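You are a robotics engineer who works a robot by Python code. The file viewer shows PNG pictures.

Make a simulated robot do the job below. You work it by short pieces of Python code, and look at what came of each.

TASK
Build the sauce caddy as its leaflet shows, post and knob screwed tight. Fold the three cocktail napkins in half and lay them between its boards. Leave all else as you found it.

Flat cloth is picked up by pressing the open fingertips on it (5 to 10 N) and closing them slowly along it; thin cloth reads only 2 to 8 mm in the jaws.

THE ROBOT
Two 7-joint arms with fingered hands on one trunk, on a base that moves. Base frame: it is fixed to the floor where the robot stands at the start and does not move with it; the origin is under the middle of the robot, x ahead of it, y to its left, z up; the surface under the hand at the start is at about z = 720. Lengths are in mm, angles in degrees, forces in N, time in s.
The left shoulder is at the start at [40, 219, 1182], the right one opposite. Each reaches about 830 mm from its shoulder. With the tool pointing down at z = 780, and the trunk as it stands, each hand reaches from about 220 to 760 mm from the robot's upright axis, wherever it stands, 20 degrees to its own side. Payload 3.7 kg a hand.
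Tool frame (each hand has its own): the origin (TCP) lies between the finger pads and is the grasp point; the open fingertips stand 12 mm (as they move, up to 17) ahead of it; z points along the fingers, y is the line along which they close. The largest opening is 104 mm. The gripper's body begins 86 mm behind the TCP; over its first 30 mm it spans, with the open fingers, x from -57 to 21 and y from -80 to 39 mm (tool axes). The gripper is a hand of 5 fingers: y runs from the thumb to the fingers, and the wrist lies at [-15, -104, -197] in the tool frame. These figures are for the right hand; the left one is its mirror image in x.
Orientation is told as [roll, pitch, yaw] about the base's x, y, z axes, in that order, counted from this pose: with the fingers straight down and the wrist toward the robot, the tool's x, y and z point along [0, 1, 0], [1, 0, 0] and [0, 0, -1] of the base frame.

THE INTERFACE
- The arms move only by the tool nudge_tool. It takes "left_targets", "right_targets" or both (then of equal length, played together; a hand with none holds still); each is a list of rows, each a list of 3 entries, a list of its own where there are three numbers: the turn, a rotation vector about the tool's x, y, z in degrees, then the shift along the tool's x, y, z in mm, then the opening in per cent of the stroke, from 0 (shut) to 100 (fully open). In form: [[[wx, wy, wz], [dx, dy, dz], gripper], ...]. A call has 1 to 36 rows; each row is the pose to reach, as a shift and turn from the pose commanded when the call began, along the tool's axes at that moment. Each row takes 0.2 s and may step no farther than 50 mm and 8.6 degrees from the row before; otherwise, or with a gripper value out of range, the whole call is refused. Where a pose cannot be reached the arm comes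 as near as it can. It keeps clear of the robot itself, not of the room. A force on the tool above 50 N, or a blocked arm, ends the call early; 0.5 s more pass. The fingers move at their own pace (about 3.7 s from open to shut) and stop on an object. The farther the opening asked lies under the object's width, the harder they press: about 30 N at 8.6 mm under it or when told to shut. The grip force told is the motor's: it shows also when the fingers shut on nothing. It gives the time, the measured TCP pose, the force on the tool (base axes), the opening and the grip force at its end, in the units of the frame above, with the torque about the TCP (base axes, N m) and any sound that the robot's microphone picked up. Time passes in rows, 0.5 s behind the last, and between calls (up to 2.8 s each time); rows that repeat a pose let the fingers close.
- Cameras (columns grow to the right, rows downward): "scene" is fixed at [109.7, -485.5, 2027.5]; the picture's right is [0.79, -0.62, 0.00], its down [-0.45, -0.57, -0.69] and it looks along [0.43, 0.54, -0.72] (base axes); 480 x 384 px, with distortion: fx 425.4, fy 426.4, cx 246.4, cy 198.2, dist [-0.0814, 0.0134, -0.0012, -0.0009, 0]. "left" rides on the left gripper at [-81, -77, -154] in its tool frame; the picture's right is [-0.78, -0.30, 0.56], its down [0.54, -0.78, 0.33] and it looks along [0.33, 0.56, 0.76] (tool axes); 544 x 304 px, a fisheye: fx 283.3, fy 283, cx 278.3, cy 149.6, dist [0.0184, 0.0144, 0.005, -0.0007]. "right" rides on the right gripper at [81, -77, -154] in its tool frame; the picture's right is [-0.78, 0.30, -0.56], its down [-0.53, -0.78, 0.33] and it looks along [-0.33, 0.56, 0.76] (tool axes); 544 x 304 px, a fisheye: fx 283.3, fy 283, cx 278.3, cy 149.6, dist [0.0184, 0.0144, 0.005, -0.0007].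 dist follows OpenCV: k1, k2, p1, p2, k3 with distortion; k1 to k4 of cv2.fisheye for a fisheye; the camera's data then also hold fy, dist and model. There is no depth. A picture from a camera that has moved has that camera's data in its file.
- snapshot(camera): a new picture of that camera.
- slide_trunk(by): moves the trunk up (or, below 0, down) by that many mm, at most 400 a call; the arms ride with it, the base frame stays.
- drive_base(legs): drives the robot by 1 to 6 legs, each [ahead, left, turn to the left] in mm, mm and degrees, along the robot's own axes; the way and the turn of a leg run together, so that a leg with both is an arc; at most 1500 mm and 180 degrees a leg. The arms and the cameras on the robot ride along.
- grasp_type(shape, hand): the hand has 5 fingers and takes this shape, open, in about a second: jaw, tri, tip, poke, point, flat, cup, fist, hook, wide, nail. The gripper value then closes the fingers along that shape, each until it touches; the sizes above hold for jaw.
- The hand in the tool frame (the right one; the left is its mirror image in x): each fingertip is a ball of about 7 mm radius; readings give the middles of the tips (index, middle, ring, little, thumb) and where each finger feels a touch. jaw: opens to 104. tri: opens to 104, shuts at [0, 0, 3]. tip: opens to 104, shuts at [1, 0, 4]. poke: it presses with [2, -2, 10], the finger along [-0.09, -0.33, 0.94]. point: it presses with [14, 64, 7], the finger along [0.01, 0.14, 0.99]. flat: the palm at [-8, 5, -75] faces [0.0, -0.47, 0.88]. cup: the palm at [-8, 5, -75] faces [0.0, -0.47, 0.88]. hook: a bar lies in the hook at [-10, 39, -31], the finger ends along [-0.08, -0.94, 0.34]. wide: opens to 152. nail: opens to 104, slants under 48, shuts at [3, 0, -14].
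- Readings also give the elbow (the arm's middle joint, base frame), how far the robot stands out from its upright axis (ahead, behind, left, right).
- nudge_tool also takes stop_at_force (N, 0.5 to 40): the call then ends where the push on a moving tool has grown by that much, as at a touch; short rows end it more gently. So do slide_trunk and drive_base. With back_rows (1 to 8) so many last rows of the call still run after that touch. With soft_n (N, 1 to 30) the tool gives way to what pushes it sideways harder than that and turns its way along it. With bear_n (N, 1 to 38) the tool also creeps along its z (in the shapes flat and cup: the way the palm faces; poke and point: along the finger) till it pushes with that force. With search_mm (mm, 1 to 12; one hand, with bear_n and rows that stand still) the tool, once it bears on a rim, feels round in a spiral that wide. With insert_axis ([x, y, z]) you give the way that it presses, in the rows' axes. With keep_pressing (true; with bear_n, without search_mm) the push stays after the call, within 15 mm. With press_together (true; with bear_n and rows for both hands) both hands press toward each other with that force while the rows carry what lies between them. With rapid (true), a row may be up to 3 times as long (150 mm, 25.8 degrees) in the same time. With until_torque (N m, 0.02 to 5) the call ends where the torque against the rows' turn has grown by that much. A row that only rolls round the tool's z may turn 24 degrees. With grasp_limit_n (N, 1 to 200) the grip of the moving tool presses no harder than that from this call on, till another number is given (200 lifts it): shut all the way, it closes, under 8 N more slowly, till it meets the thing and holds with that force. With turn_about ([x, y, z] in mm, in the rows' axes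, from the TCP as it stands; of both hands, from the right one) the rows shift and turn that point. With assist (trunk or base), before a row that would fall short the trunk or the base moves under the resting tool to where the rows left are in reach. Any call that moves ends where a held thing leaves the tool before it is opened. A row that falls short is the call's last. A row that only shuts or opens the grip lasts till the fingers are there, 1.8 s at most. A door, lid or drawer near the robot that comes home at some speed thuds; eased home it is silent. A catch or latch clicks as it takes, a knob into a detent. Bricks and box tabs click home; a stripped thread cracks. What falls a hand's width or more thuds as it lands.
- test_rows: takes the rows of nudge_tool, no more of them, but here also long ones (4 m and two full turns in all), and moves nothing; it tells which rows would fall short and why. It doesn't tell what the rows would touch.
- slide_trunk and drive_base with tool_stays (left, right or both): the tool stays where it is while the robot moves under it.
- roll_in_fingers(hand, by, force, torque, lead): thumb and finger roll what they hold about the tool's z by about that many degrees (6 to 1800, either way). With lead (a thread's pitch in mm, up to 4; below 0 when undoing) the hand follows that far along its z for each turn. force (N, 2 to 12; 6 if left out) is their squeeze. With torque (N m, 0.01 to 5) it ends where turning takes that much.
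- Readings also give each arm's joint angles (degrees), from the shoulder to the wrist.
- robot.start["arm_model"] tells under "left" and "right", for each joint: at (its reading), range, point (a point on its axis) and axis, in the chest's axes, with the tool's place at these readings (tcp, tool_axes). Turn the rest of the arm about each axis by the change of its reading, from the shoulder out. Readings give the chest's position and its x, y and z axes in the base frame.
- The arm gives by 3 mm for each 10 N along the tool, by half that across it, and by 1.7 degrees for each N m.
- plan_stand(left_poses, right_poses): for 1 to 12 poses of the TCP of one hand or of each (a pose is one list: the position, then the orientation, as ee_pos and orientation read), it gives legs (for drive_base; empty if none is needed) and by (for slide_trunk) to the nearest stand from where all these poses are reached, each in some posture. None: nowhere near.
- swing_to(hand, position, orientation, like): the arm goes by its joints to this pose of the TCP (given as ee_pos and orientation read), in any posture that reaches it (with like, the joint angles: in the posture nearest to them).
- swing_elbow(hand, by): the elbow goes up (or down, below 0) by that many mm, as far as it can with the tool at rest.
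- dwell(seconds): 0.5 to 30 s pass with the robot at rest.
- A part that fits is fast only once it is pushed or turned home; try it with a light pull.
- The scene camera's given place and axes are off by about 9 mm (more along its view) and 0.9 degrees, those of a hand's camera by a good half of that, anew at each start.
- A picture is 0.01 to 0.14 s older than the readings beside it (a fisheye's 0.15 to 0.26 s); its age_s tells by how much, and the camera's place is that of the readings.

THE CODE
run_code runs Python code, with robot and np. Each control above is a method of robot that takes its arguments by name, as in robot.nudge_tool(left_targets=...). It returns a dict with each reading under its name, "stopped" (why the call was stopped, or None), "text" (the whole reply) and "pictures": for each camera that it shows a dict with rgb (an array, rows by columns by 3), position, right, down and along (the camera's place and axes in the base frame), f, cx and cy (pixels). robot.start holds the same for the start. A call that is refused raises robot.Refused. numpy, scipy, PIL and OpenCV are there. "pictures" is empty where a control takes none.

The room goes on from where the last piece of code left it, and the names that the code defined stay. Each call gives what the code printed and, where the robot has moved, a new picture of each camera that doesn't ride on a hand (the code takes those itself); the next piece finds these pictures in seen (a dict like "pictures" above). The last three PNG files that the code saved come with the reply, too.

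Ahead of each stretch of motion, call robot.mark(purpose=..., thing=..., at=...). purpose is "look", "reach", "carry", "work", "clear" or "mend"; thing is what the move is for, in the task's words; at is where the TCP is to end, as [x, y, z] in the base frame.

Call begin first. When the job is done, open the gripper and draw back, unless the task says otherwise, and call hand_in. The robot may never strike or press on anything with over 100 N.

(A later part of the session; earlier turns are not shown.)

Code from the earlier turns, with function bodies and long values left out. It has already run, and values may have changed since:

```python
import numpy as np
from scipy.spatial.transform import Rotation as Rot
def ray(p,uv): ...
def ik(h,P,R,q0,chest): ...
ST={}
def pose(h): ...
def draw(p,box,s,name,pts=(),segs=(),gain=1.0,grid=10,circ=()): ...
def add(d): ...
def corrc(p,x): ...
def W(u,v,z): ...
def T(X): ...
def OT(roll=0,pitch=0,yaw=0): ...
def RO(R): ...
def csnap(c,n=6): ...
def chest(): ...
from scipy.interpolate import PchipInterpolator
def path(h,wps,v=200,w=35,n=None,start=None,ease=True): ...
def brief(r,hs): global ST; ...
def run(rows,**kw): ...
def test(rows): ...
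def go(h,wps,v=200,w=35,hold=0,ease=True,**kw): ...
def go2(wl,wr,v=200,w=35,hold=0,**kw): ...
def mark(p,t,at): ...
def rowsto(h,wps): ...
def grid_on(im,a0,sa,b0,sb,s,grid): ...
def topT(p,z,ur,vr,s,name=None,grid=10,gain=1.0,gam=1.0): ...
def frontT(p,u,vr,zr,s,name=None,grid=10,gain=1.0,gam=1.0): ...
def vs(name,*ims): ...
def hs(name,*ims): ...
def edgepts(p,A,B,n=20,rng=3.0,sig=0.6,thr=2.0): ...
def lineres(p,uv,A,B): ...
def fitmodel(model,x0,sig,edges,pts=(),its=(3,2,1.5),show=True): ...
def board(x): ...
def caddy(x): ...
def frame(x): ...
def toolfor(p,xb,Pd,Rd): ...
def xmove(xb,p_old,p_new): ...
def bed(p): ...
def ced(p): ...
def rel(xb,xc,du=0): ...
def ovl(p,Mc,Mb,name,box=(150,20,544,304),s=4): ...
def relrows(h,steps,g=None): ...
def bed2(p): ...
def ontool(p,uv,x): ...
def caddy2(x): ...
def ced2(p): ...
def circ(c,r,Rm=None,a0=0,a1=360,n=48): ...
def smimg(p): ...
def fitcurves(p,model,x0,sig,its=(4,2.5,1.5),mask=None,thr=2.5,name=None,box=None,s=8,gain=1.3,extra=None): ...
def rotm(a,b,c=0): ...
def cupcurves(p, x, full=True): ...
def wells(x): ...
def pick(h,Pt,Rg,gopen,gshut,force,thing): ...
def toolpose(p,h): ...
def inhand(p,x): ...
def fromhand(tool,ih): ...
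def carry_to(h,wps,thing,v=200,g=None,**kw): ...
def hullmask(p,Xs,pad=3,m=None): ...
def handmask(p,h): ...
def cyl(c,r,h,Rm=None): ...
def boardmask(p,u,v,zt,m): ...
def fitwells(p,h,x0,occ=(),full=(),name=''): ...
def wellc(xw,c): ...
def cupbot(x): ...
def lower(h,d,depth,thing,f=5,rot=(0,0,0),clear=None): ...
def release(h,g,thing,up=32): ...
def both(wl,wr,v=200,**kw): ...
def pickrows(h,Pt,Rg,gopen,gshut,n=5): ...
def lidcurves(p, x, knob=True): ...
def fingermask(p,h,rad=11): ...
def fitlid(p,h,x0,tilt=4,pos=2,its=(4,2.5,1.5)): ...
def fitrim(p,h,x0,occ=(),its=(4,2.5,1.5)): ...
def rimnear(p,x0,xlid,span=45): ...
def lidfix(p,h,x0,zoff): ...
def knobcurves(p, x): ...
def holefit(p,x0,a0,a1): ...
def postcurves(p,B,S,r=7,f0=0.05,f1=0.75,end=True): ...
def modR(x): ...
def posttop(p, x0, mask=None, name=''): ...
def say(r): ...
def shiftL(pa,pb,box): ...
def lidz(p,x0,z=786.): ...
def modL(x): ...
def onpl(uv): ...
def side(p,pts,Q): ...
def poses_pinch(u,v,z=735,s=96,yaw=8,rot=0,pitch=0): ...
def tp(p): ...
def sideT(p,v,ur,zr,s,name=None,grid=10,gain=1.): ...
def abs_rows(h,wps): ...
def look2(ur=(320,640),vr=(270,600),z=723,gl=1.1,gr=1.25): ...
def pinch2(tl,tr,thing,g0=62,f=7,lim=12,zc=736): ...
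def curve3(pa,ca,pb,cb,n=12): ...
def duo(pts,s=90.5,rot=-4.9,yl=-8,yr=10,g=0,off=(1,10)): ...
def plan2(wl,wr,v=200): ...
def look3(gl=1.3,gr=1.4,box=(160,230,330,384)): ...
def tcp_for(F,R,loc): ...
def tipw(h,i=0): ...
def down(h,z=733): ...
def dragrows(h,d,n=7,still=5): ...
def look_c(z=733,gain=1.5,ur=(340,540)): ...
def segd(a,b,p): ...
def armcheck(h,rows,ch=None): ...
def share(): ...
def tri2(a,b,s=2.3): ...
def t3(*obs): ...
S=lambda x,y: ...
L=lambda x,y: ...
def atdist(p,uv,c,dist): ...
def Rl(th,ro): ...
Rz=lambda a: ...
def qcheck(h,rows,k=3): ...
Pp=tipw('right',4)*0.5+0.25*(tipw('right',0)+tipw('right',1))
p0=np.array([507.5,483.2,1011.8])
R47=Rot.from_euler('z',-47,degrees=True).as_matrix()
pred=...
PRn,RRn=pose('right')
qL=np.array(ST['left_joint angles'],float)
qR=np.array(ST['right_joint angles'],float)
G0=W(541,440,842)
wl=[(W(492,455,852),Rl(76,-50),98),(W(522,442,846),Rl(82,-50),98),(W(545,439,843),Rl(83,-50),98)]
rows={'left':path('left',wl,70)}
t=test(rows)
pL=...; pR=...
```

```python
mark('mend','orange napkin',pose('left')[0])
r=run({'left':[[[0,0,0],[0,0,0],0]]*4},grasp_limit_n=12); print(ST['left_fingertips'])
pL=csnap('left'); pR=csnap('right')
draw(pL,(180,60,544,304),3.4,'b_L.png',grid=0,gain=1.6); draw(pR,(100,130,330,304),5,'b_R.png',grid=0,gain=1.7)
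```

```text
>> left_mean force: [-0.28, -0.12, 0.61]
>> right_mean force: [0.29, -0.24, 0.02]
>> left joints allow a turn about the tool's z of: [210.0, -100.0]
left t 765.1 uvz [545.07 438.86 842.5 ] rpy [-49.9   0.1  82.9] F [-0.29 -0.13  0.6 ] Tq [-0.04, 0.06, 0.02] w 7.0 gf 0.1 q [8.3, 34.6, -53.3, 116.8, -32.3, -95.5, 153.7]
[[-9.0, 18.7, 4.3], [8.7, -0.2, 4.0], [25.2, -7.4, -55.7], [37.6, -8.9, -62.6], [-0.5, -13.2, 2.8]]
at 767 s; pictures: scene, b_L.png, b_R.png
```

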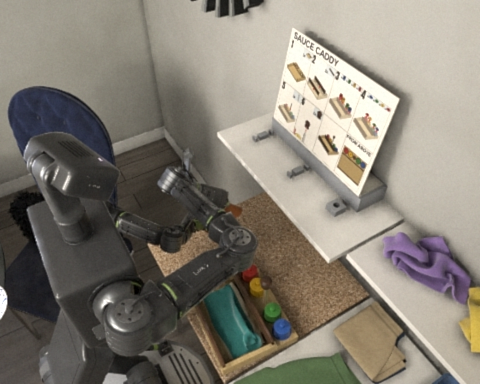

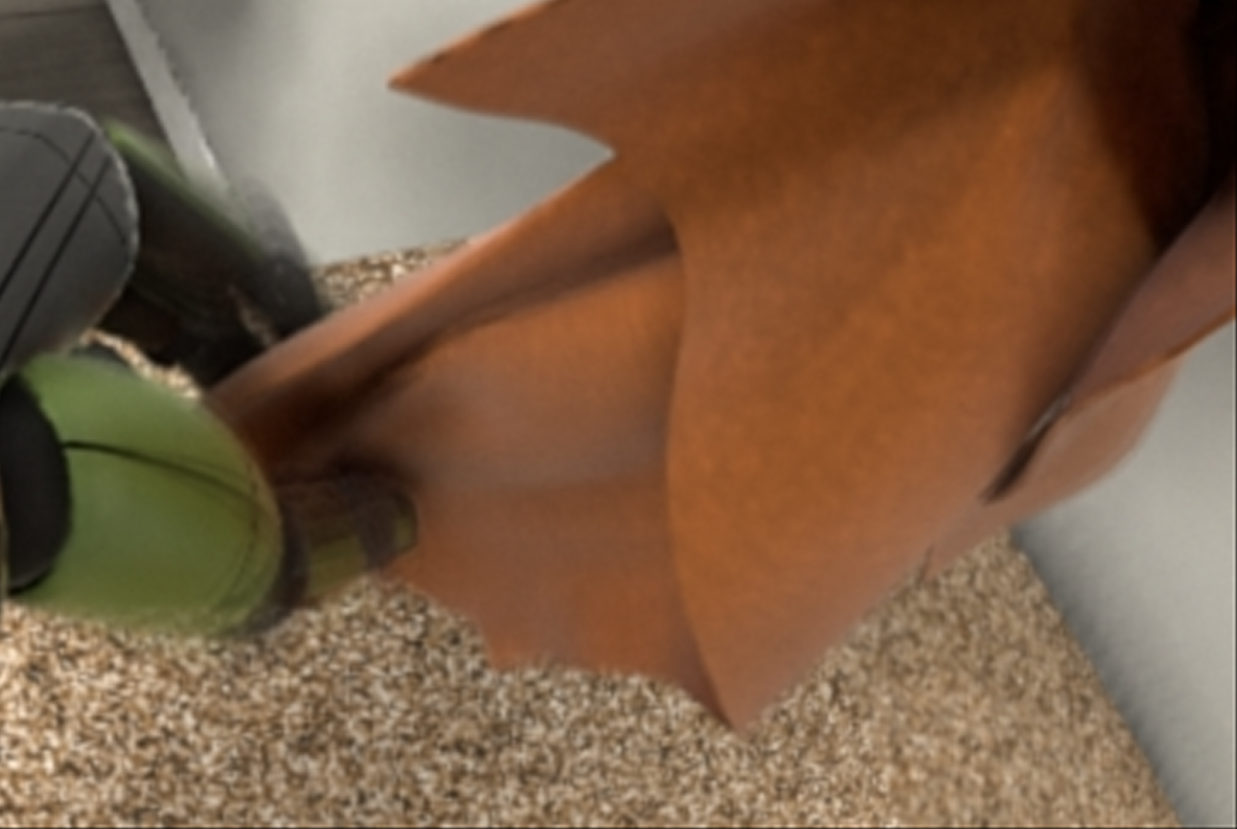

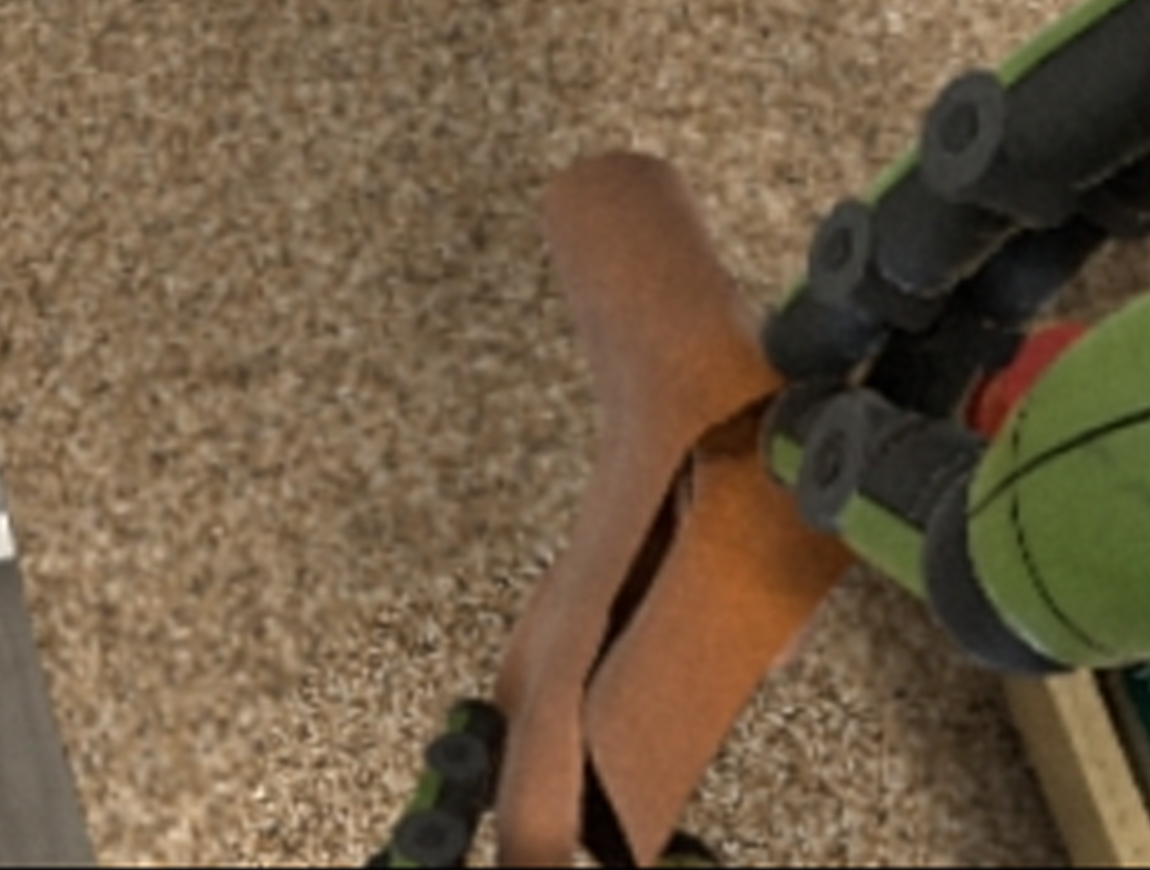

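```python
r=robot.dwell(seconds=1.0); brief(r,['left','right']); print(ST['left_fingertips'])
pL=csnap('left'); pR=csnap('right')
draw(pL,(180,60,544,304),3.4,'b_L.png',grid=0,gain=1.6); draw(pR,(100,130,330,304),5,'b_R.png',grid=0,gain=1.7)
print(np.linalg.norm(pose('left')[0]-pose('right')[0]))
```

```text
>> left_mean force: [-0.25, -0.16, 0.67]
>> right_mean force: [0.27, -0.19, -0.11]
left t 768.1 uvz [545.07 438.86 842.5 ] rpy [-49.9   0.1  82.9] F [-0.29 -0.13  0.7 ] Tq [-0.04, 0.06, 0.02] w 0.0 gf 11.8 q [8.3, 34.6, -53.3, 116.8, -32.3, -95.5, 153.7]
right t 768.1 uvz [ 558.89  369.89 1009.9 ] rpy [ 23.9   0.  -43. ] F [ 0.21 -0.08 -0.1 ] Tq [0.01, 0.06, 0.01] w 0.0 gf 15.5 q [79.2, -12.5, -89.1, 89.4, 38.6, -110.1, 144.3]
[[-7.5, 3.9, 4.3], [6.3, 3.3, 5.1], [24.7, -4.5, -66.2], [37.1, -6.5, -70.1], [-1.1, -8.7, 3.4]]
181.57755918615052
at 768 s; pictures: scene, b_L.png, b_R.png
```

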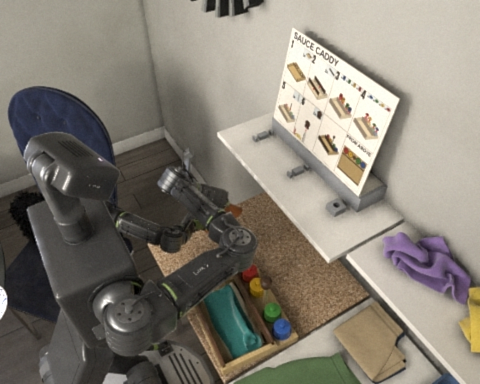

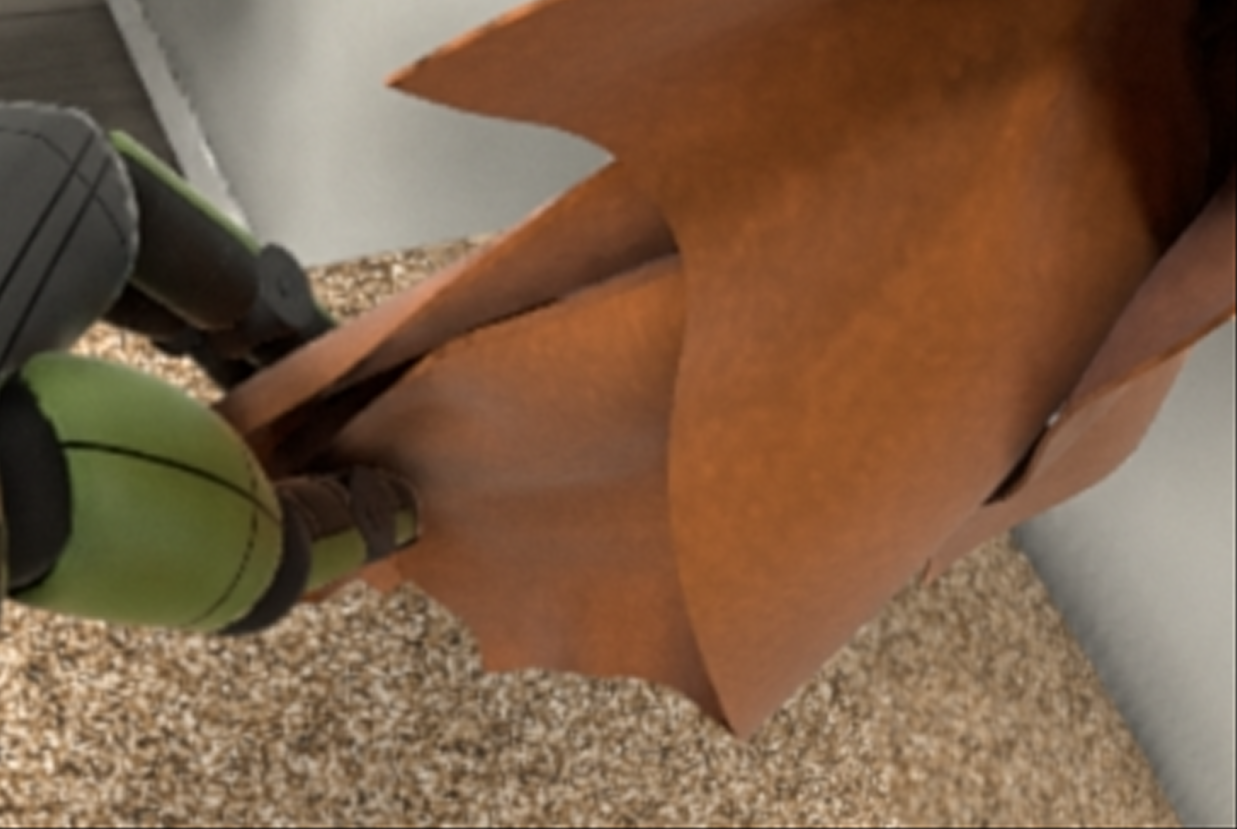

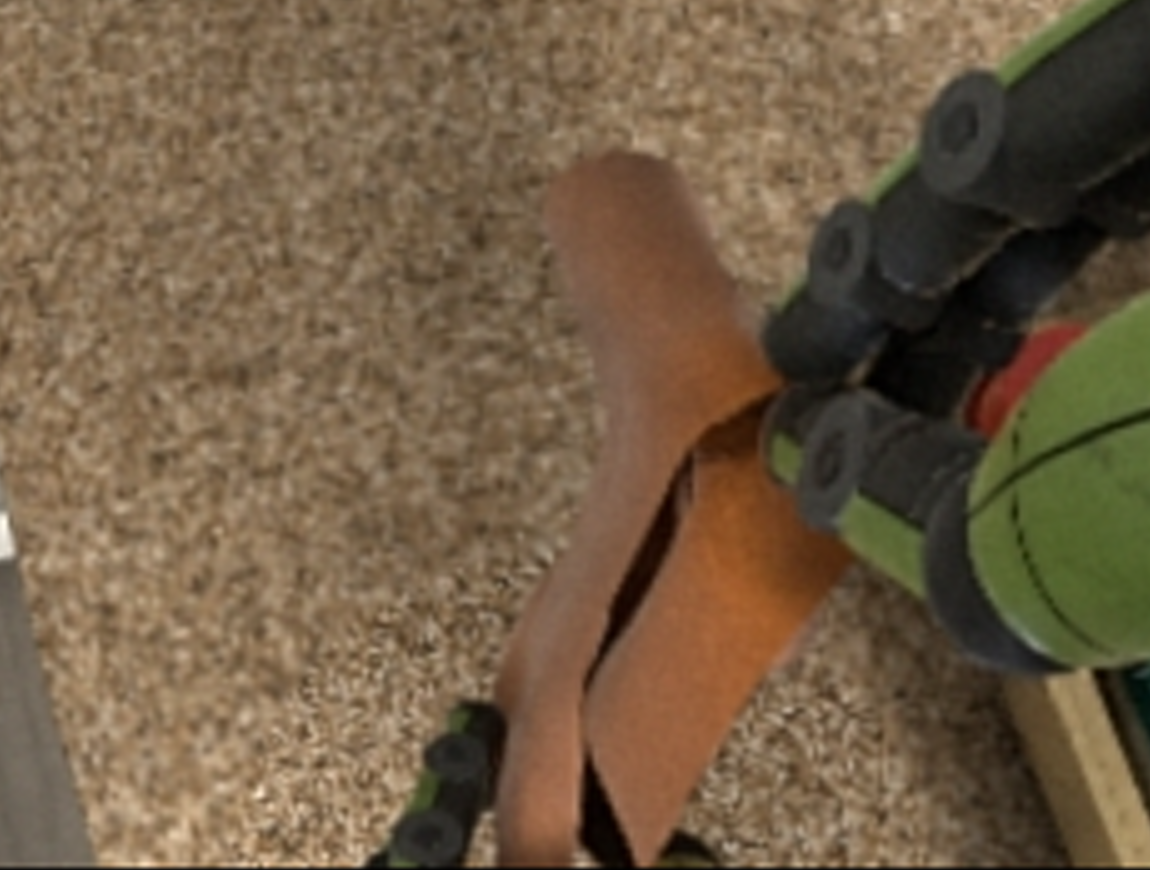

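```python
from scipy.spatial.transform import Slerp
PL,RL0=pose('left'); PR,RR0=pose('right')
a,b=duo([(505,400,905,4)],s=87,rot=-4.9,yl=-11,yr=12); PL1,RL1=a[0][:2]; PR1,RR1=b[0][:2]
d0=PL-PR; d1=PL1-PR1; sl=lambda A,B,k:Slerp([0,1],Rot.from_matrix([A,B]))(k).as_matrix()
wl=[];wr=[]
for k in (0.2,0.4,0.6,0.8,1.0):
    d=(1-k)*d0/np.linalg.norm(d0)+k*d1/np.linalg.norm(d1); n=(1-k)*np.linalg.norm(d0)+k*np.linalg.norm(d1)-7*np.sin(np.pi*k); d=d/np.linalg.norm(d)*n
    c=(1-k)*(PL+PR)/2+k*(PL1+PR1)/2
    wl.append((c+d/2,sl(RL0,RL1,k),0)); wr.append((c-d/2,sl(RR0,RR1,k),0))
def sync(wl,wr,N):
    out={}
    tk=(1-np.cos(np.linspace(0,np.pi,N+1)[1:]))/2*0.6+0.4*np.linspace(0,1,N+1)[1:]
    for h,w in (('left',wl),('right',wr)):
        P0,R0=pose(h); Y=np.array([np.r_[np.zeros(6)]]+[np.r_[Rot.from_matrix(R0.T@R).as_rotvec(degrees=True),R0.T@(P-P0)] for P,R,g in w])
        y=PchipInterpolator(np.linspace(0,1,len(Y)),Y)(tk); out[h]=[[list(map(float,x[:3])),list(map(float,x[3:])),0.0] for x in y]
    return out
rows=sync(wl,wr,22); t=test(rows); qcheck('left',rows['left'],4); qcheck('right',rows['right'],6)
print([round(np.linalg.norm((PL+RL0@np.array(x[1]))-(PR+RR0@np.array(y[1])))) for x,y in zip(rows['left'],rows['right'])])
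```

```text
test: every row is in reach
left fingertips at the last pose, as now bent (base frame): [[568.0, 425.0, 901.0], [572.0, 439.0, 900.0], [578.0, 458.0, 971.0], [581.0, 469.0, 975.0], [558.0, 437.0, 902.0]]
right fingertips at the last pose, as now bent (base frame): [[533.0, 263.0, 901.0], [529.0, 247.0, 901.0], [530.0, 228.0, 971.0], [529.0, 216.0, 975.0], [521.0, 257.0, 904.0]]
left 0 0.0 [  8.  36. -54. 117. -31. -94. 152.] [207. 604. 969.] [371. 361. 960.]
left 4 0.0 [  9.  46. -55. 122. -26. -86. 144.] [ 205.  647. 1003.] [361. 400. 972.]
left 8 0.0 [ 14.  61. -57. 127. -14. -72. 129.] [ 206.  699. 1067.] [ 360.  458. 1000.]
left 12 0.0 [ 23.  73. -59. 129.   5. -55. 104.] [ 207.  729. 1134.] [ 378.  509. 1043.]
left 16 0.0 [ 34.  78. -62. 127.  30. -48.  69.] [ 211.  737. 1165.] [ 406.  534. 1082.]
left 20 0.0 [ 41.  77. -63. 125.  47. -51.  44.] [ 220.  736. 1170.] [ 428.  539. 1106.]
left 21 0.0 [ 42.  77. -63. 125.  50. -52.  40.] [ 222.  736. 1169.] [ 431.  539. 1109.]
right 0 0.0 [  79.  -12.  -89.   90.   39. -110.  143.] [ 459.   79. 1173.] [ 418.  370. 1183.]
right 6 0.0 [  80.   -7.  -92.   97.   40. -105.  134.] [ 466.   49. 1173.] [ 413.  338. 1171.]
right 12 0.0 [ 80.  -0. -98. 104.  41. -96. 120.] [ 470.   15. 1171.] [ 409.  301. 1142.]
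right 18 0.0 [  79.    2. -102.  105.   42.  -87.  107.] [ 470.    3. 1168.] [ 409.  286. 1115.]
right 21 0.0 [  79.    2. -104.  105.   43.  -85.  104.] [ 470.    3. 1167.] [ 410.  284. 1109.]
[181, 181, 180, 179, 178, 178, 177, 176, 176, 176, 176, 176, 177, 177, 178, 179, 180, 181, 182, 183, 184, 184]
at 768 s; pictures: scene
```

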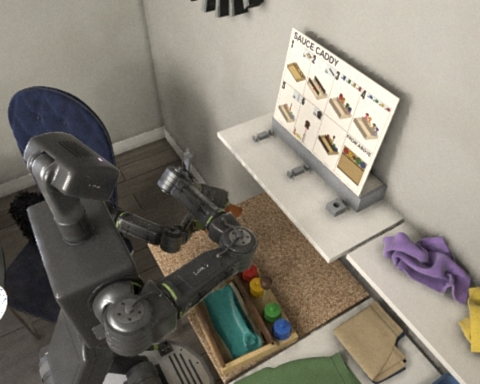

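```python
mark('mend','orange napkin',PR1); r=run(rows); r=robot.dwell(seconds=0.7)
pL,pR,pS=look3(gl=1.2,gr=1.2,box=(140,190,290,320)); print(ST['left_fingertips'],ST['right_fingertips'])
```

```text
>> left joints allow a turn about the tool's z of: [200.0, -130.0]
>> right joints allow a turn about the tool's z of: [100.0, -70.0]
left t 773.1 uvz [513.34 497.3  905.5 ] rpy [ -0.7   4.2 -16. ] F [-0.06 -0.31  0.5 ] Tq [0.02, 0.02, 0.02] w 0.0 gf 12.4 q [38.8, 76.4, -59.2, 125.1, 49.8, -53.0, 39.5]
right t 773.1 uvz [498.07 313.52 905.3 ] rpy [0.9 4.  7.2] F [ 0.11 -0.09  0.1 ] Tq [0.06, 0.0, 0.01] w 0.0 gf 16.1 q [79.2, 2.0, -103.5, 105.2, 42.7, -85.4, 103.5]
[[-7.5, 3.9, 4.3], [6.8, 2.4, 4.6], [24.7, -4.5, -66.2], [37.1, -6.5, -70.1], [-1.1, -8.7, 3.4]] [[9.3, 3.0, 4.0], [-6.9, 0.3, 4.2], [-25.6, -4.8, -65.2], [-37.6, -6.1, -69.6], [3.0, -9.6, 2.2]]
at 774 s; pictures: scene, b_L.png, b_R.png, b_S.png
```

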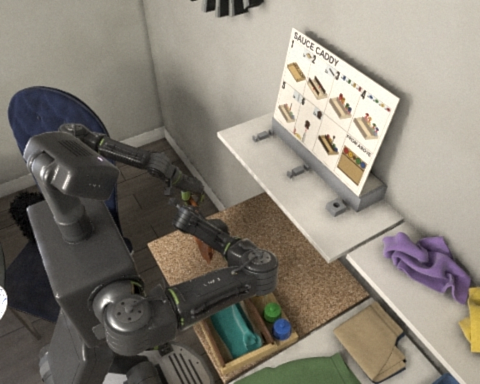

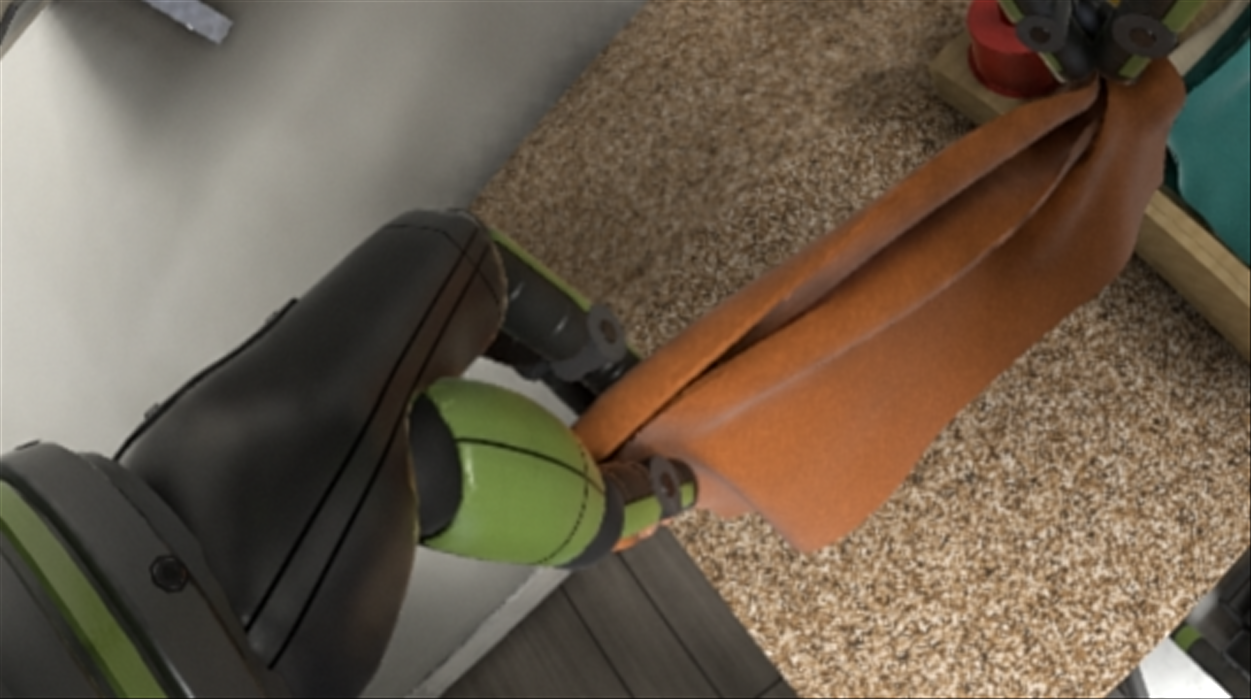

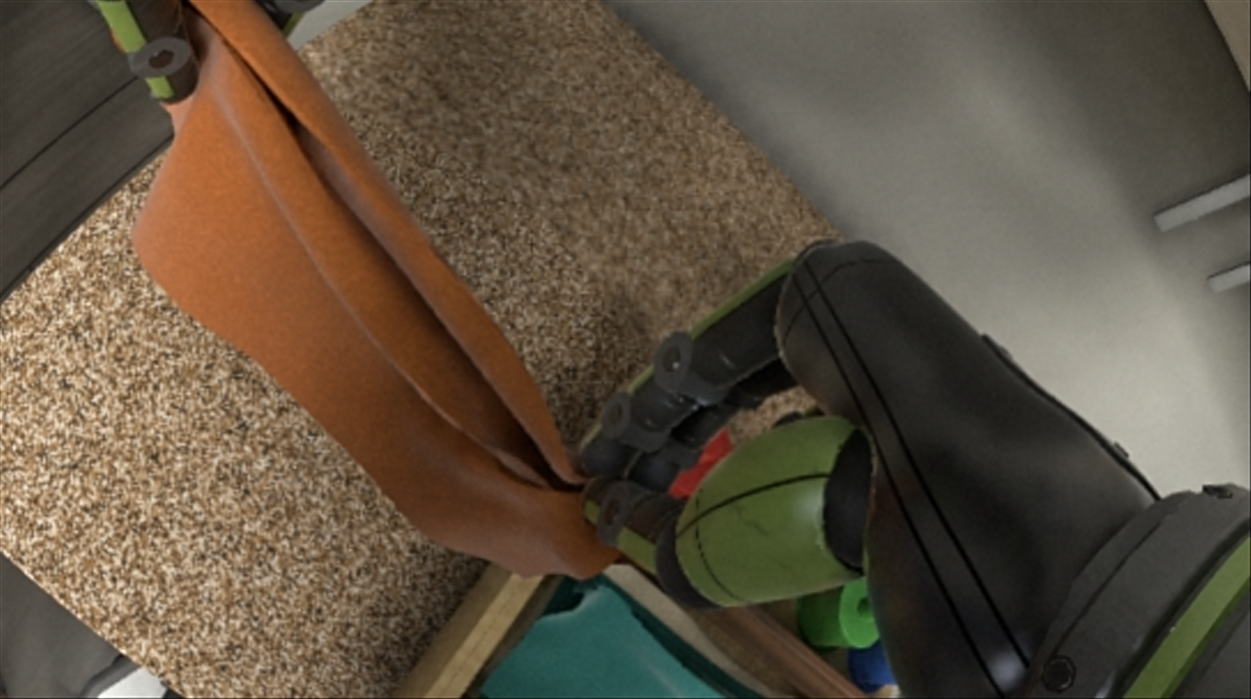

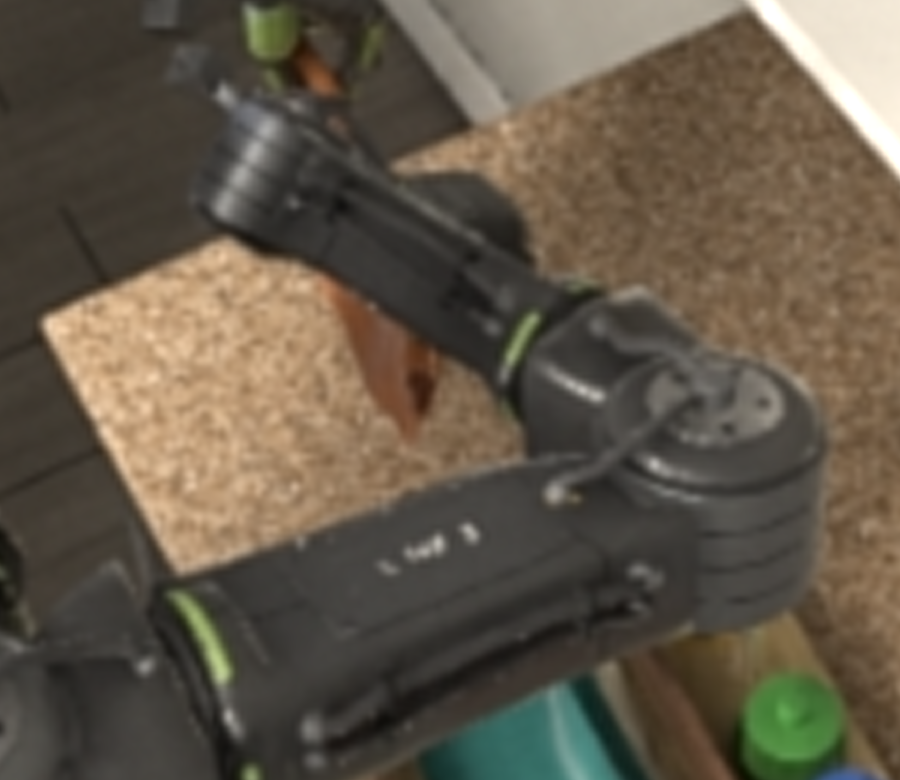

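```python
kw=dict(s=87,rot=-2,yl=-13,yr=10)
wl,wr=duo([(472,295,912,8),(452,198,904,13),(424,138,886,18),(406,127,861,19)],**kw)
rows=plan2(wl,wr,130); t=test(rows); print(min(o[1] for o in armcheck('right',rows['right'])))
if 'every row' in t['text']:
    mark('carry','orange napkin',wr[-1][0]); r=run(rows); r=robot.dwell(seconds=0.5)
    pL,pR,pS=look3()
```

```text
test: every row is in reach
left fingertips at the last pose, as now bent (base frame): [[433.0, 166.0, 855.0], [437.0, 180.0, 854.0], [460.0, 196.0, 922.0], [464.0, 207.0, 925.0], [424.0, 177.0, 859.0]]
right fingertips at the last pose, as now bent (base frame): [[405.0, 3.0, 857.0], [403.0, -13.0, 857.0], [420.0, -35.0, 924.0], [421.0, -47.0, 928.0], [395.0, -4.0, 863.0]]
126
>> left joints allow a turn about the tool's z of: [240.0, -90.0]
>> right joints allow a turn about the tool's z of: [90.0, -40.0]
left t 778.0 uvz [411.18 222.23 860.2 ] rpy [ -4.1  18.2 -15.4] F [-0.09 -0.11  0.2 ] Tq [0.01, -0.01, 0.01] w 0.0 gf 12.3 q [41.0, 24.7, -75.0, 124.9, 31.1, -96.8, 70.7]
right t 778.0 uvz [401.86  40.05 861.9 ] rpy [ 3.2 18.7  8.3] F [-0.37 -0.24 -0.4 ] Tq [0.07, -0.09, 0.0] w 0.0 gf 15.6 q [77.3, 57.1, -115.1, 137.7, 38.6, -67.4, 87.4]
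at 779 s; pictures: scene, b_L.png, b_R.png, b_S.png
```

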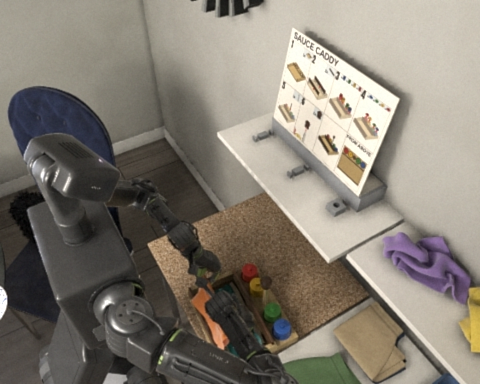

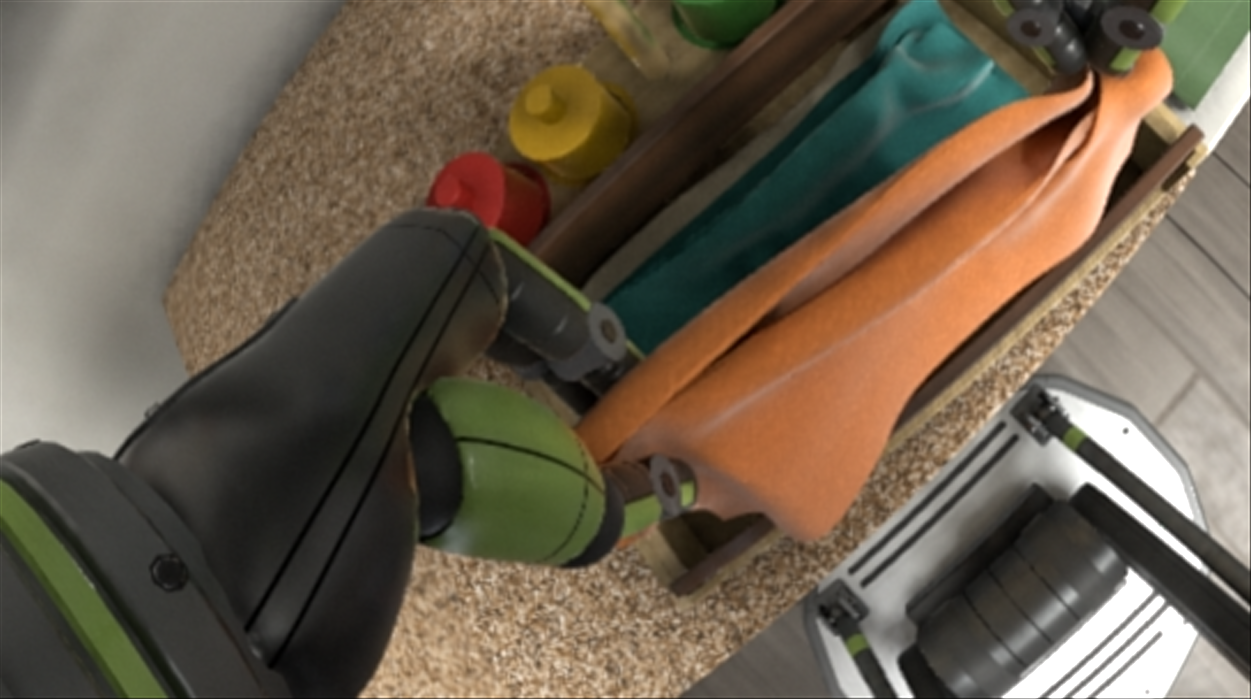

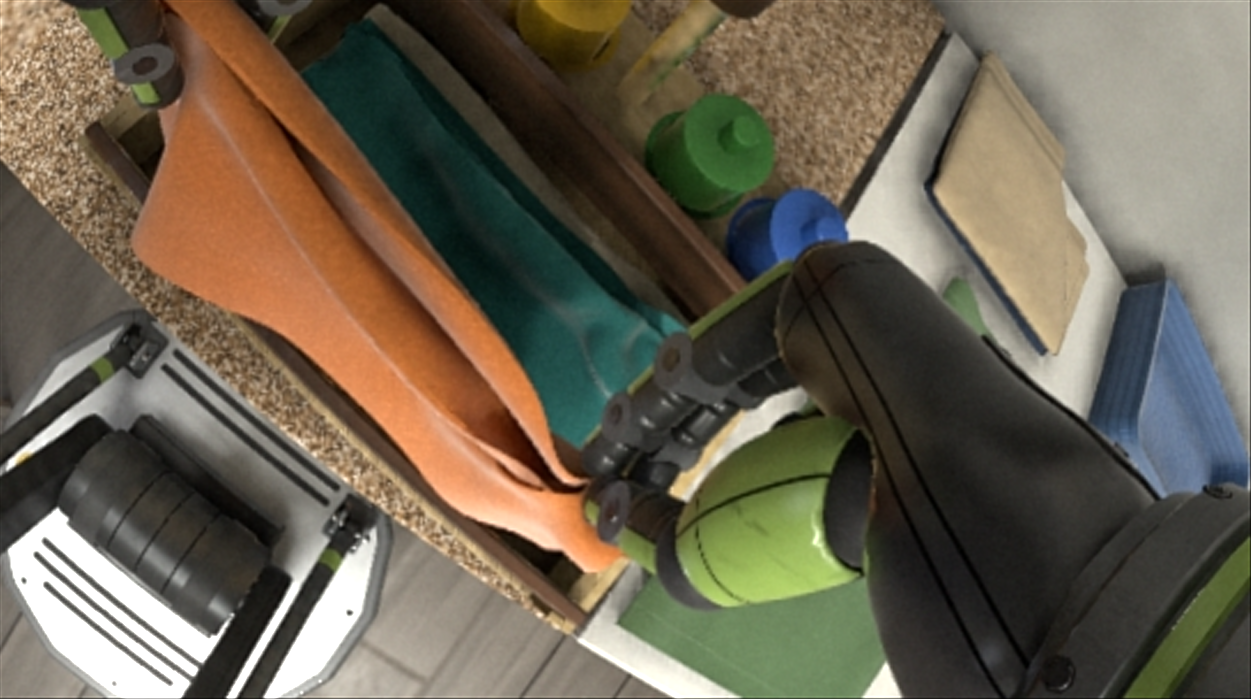

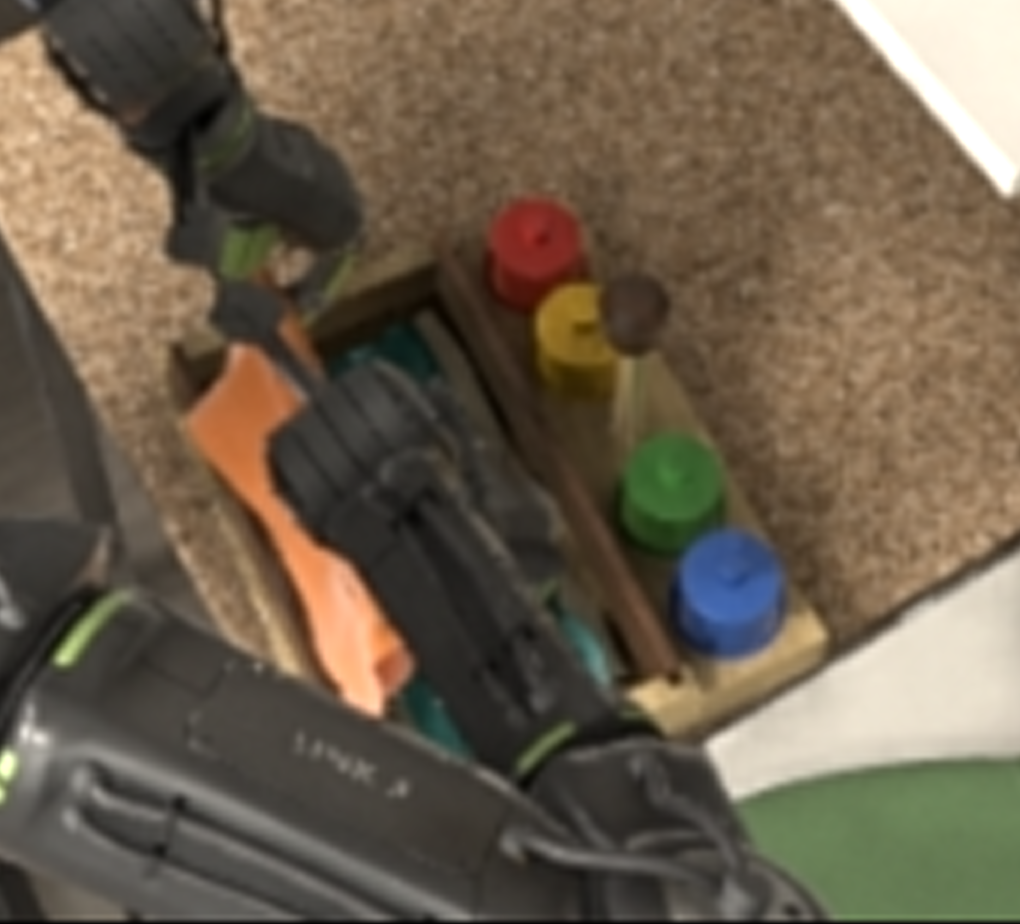

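```python
kw=dict(s=87.5,rot=-2,yl=-13,yr=10)
wl,wr=duo([(414,126,838,13),(440,125,813,4),(465,123,793,-6),(482,122,778,-12)],**kw)
rows=plan2(wl,wr,85); t=test(rows)
mark('carry','orange napkin',wr[-1][0]); r=run(rows)
pL,pR=look_c(z=748,gain=1.4)
```

```text
test: every row is in reach
left fingertips at the last pose, as now bent (base frame): [[509.0, 154.0, 774.0], [514.0, 168.0, 773.0], [500.0, 190.0, 842.0], [501.0, 202.0, 846.0], [500.0, 165.0, 772.0]]
right fingertips at the last pose, as now bent (base frame): [[483.0, -12.0, 774.0], [481.0, -28.0, 774.0], [462.0, -44.0, 842.0], [460.0, -56.0, 846.0], [471.0, -18.0, 774.0]]
>> left joints allow a turn about the tool's z of: [90.0, -80.0]
>> right joints allow a turn about the tool's z of: [90.0, -320.0]
left t 781.0 uvz [485.28 219.53 777.  ] rpy [  2.8 -11.4 -15.4] F [ 0.13 -0.29  0.6 ] Tq [0.03, 0.09, 0.03] w 0.0 gf 11.5 q [33.6, 26.3, -89.0, 111.1, -14.0, -75.2, 78.4]
right t 781.0 uvz [479.27  34.82 777.7 ] rpy [ -1.9 -11.7   8.1] F [ 0.22 -0.18 -0.1 ] Tq [0.05, 0.04, 0.01] w 0.0 gf 16.1 q [56.0, 50.9, -118.0, 121.5, -16.9, -68.3, 106.7]
at 781 s; pictures: scene, b_L.png, b_R.png, b_S.png
```

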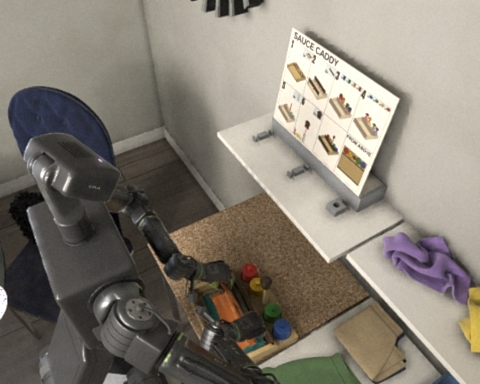

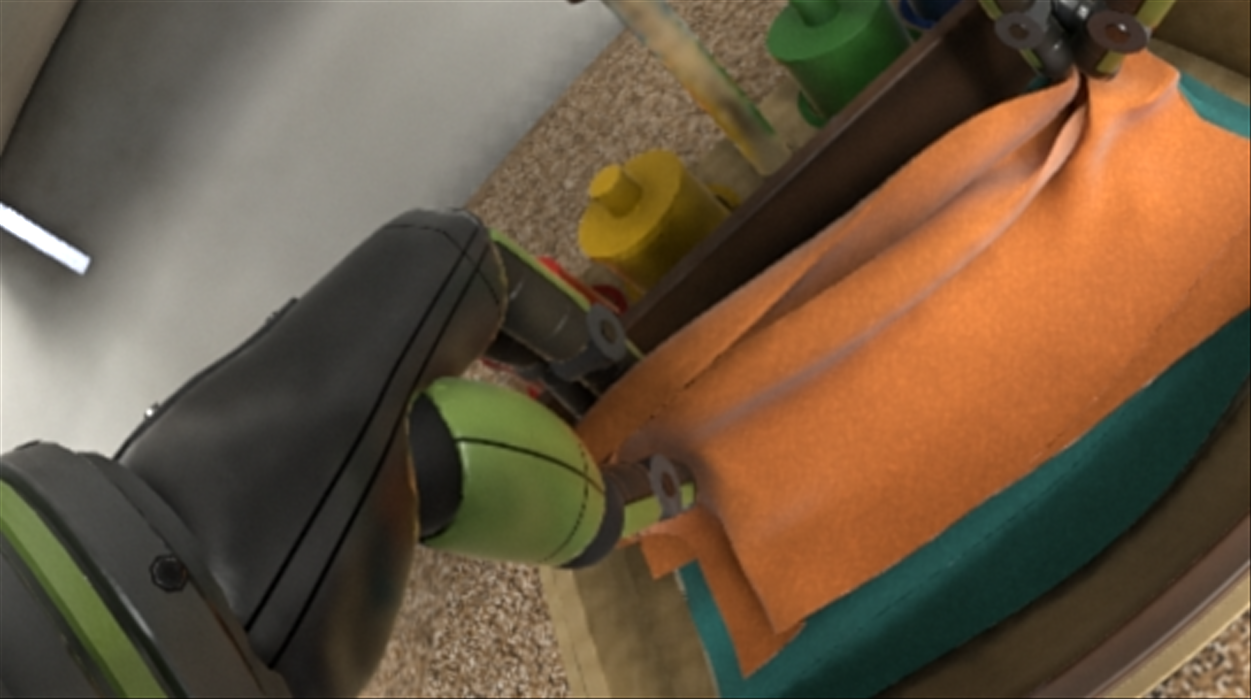

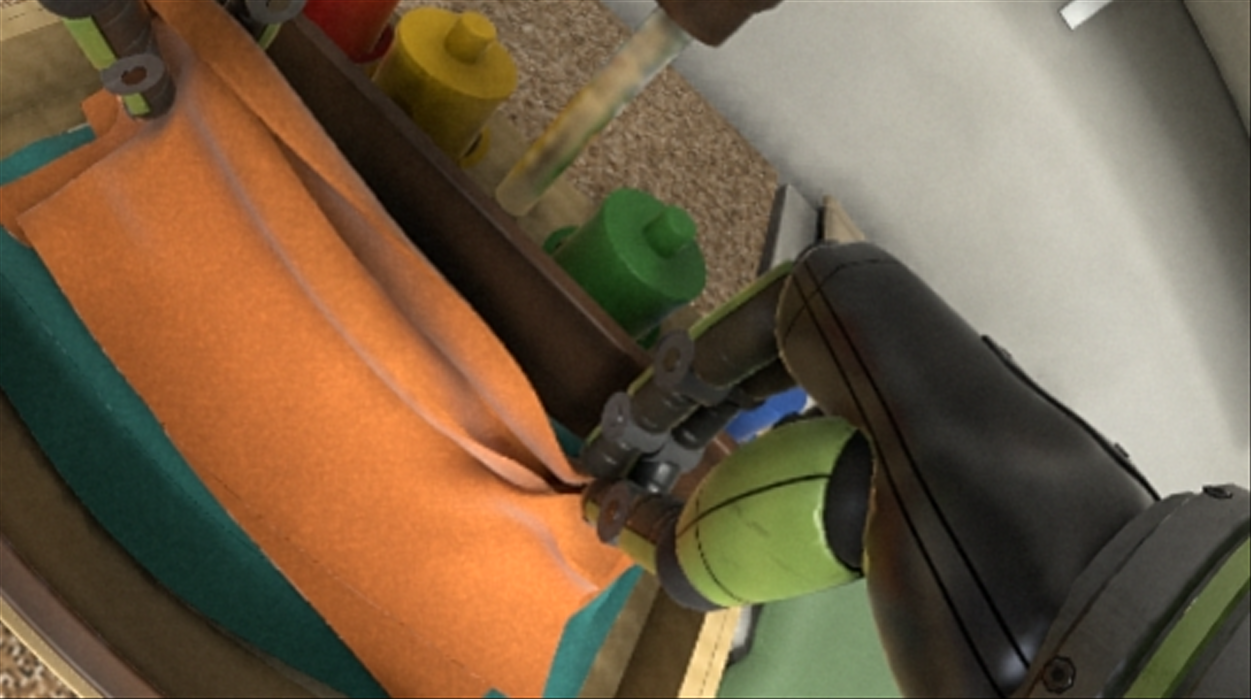

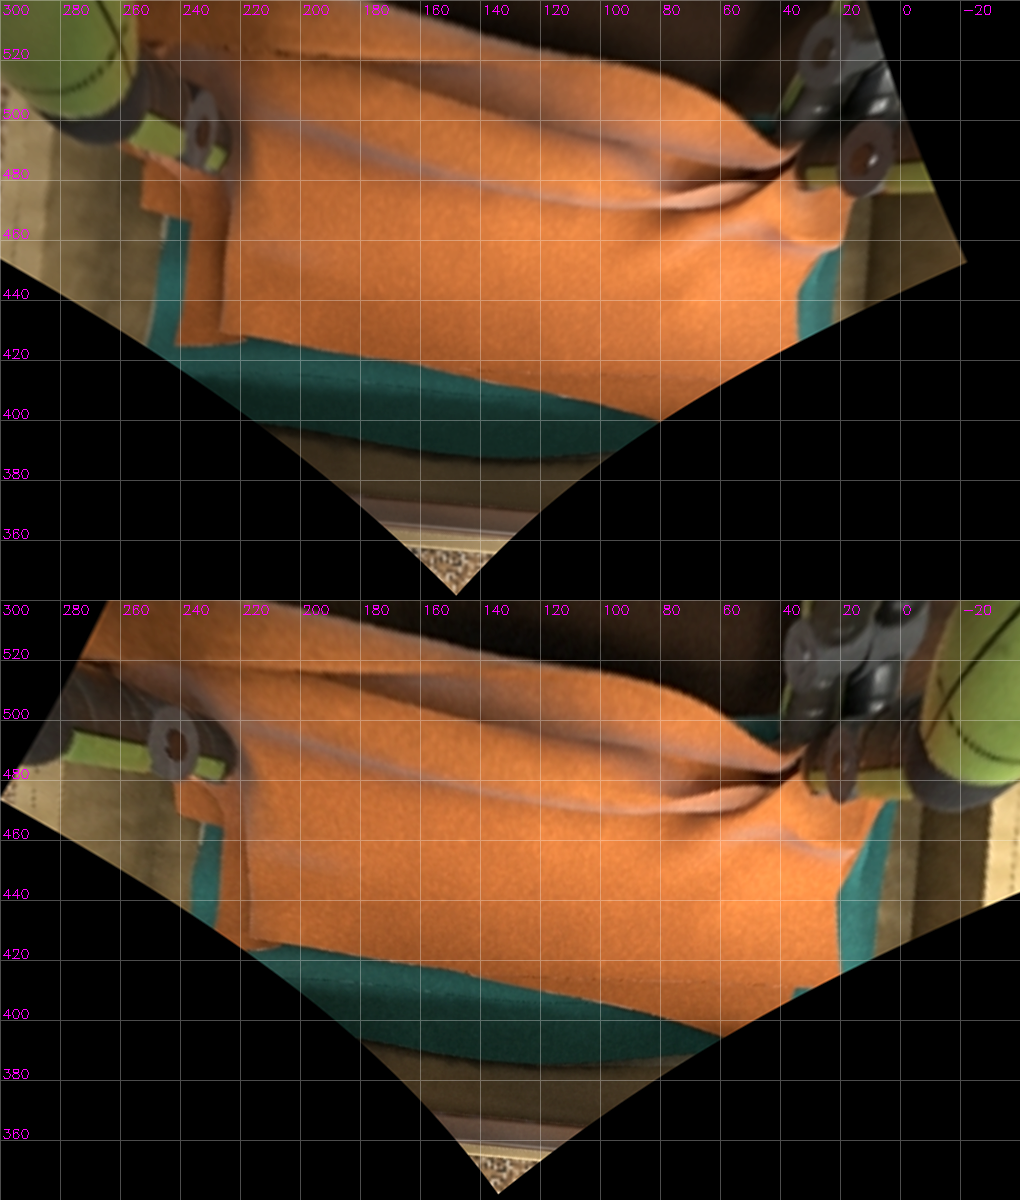

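```python
def two(pts,yl=-15,yr=8):
    wl=[];wr=[]
    for (ul,zl,pl),(ur,zr,pr),vc,D in pts:
        dv=np.sqrt(D**2-(ul-ur)**2-(zl-zr)**2)
        wl.append((W(ul,vc+dv/2,zl),Rot.from_rotvec(W(0,np.radians(pl),0)).as_matrix()@OT(0,0,yl),0)); wr.append((W(ur,vc-dv/2,zr),Rot.from_rotvec(W(0,np.radians(pr),0)).as_matrix()@OT(0,0,yr),0))
    return wl,wr
D=186
wl,wr=two([((470,803,-5),(462,800,-5),128,D),((445,828,5),(435,826,5),130,D),((428,842,10),(415,845,12),131,D)])
mark('mend','orange napkin',wr[-1][0])
rows=plan2(wl,wr,90); t=test(rows)
r=run(rows)
pL,pR=look_c(z=748,gain=1.3)
```

```text
test: every row is in reach
left fingertips at the last pose, as now bent (base frame): [[451.0, 165.0, 838.0], [455.0, 179.0, 837.0], [468.0, 197.0, 907.0], [471.0, 209.0, 910.0], [442.0, 176.0, 840.0]]
right fingertips at the last pose, as now bent (base frame): [[418.0, -1.0, 841.0], [415.0, -17.0, 841.0], [425.0, -36.0, 910.0], [425.0, -48.0, 914.0], [407.0, -7.0, 845.0]]
>> left joints allow a turn about the tool's z of: [240.0, -30.0]
>> right joints allow a turn about the tool's z of: [90.0, -50.0]
left t 783.4 uvz [428.08 224.09 842.7 ] rpy [ -2.9   9.6 -15.2] F [-0.09 -0.11  0.1 ] Tq [-0.02, 0.02, 0.01] w 0.0 gf 12.2 q [39.1, 26.9, -79.3, 124.9, 19.0, -90.9, 71.3]
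right t 783.4 uvz [414.94  38.35 844.9 ] rpy [ 1.6 11.6  8.2] F [-0.11  0.09 -0.4 ] Tq [0.04, -0.05, 0.0] w 0.0 gf 15.4 q [72.5, 56.6, -116.5, 137.0, 24.6, -68.2, 91.6]
at 784 s; pictures: scene, b_L.png, b_R.png, b_S.png
```

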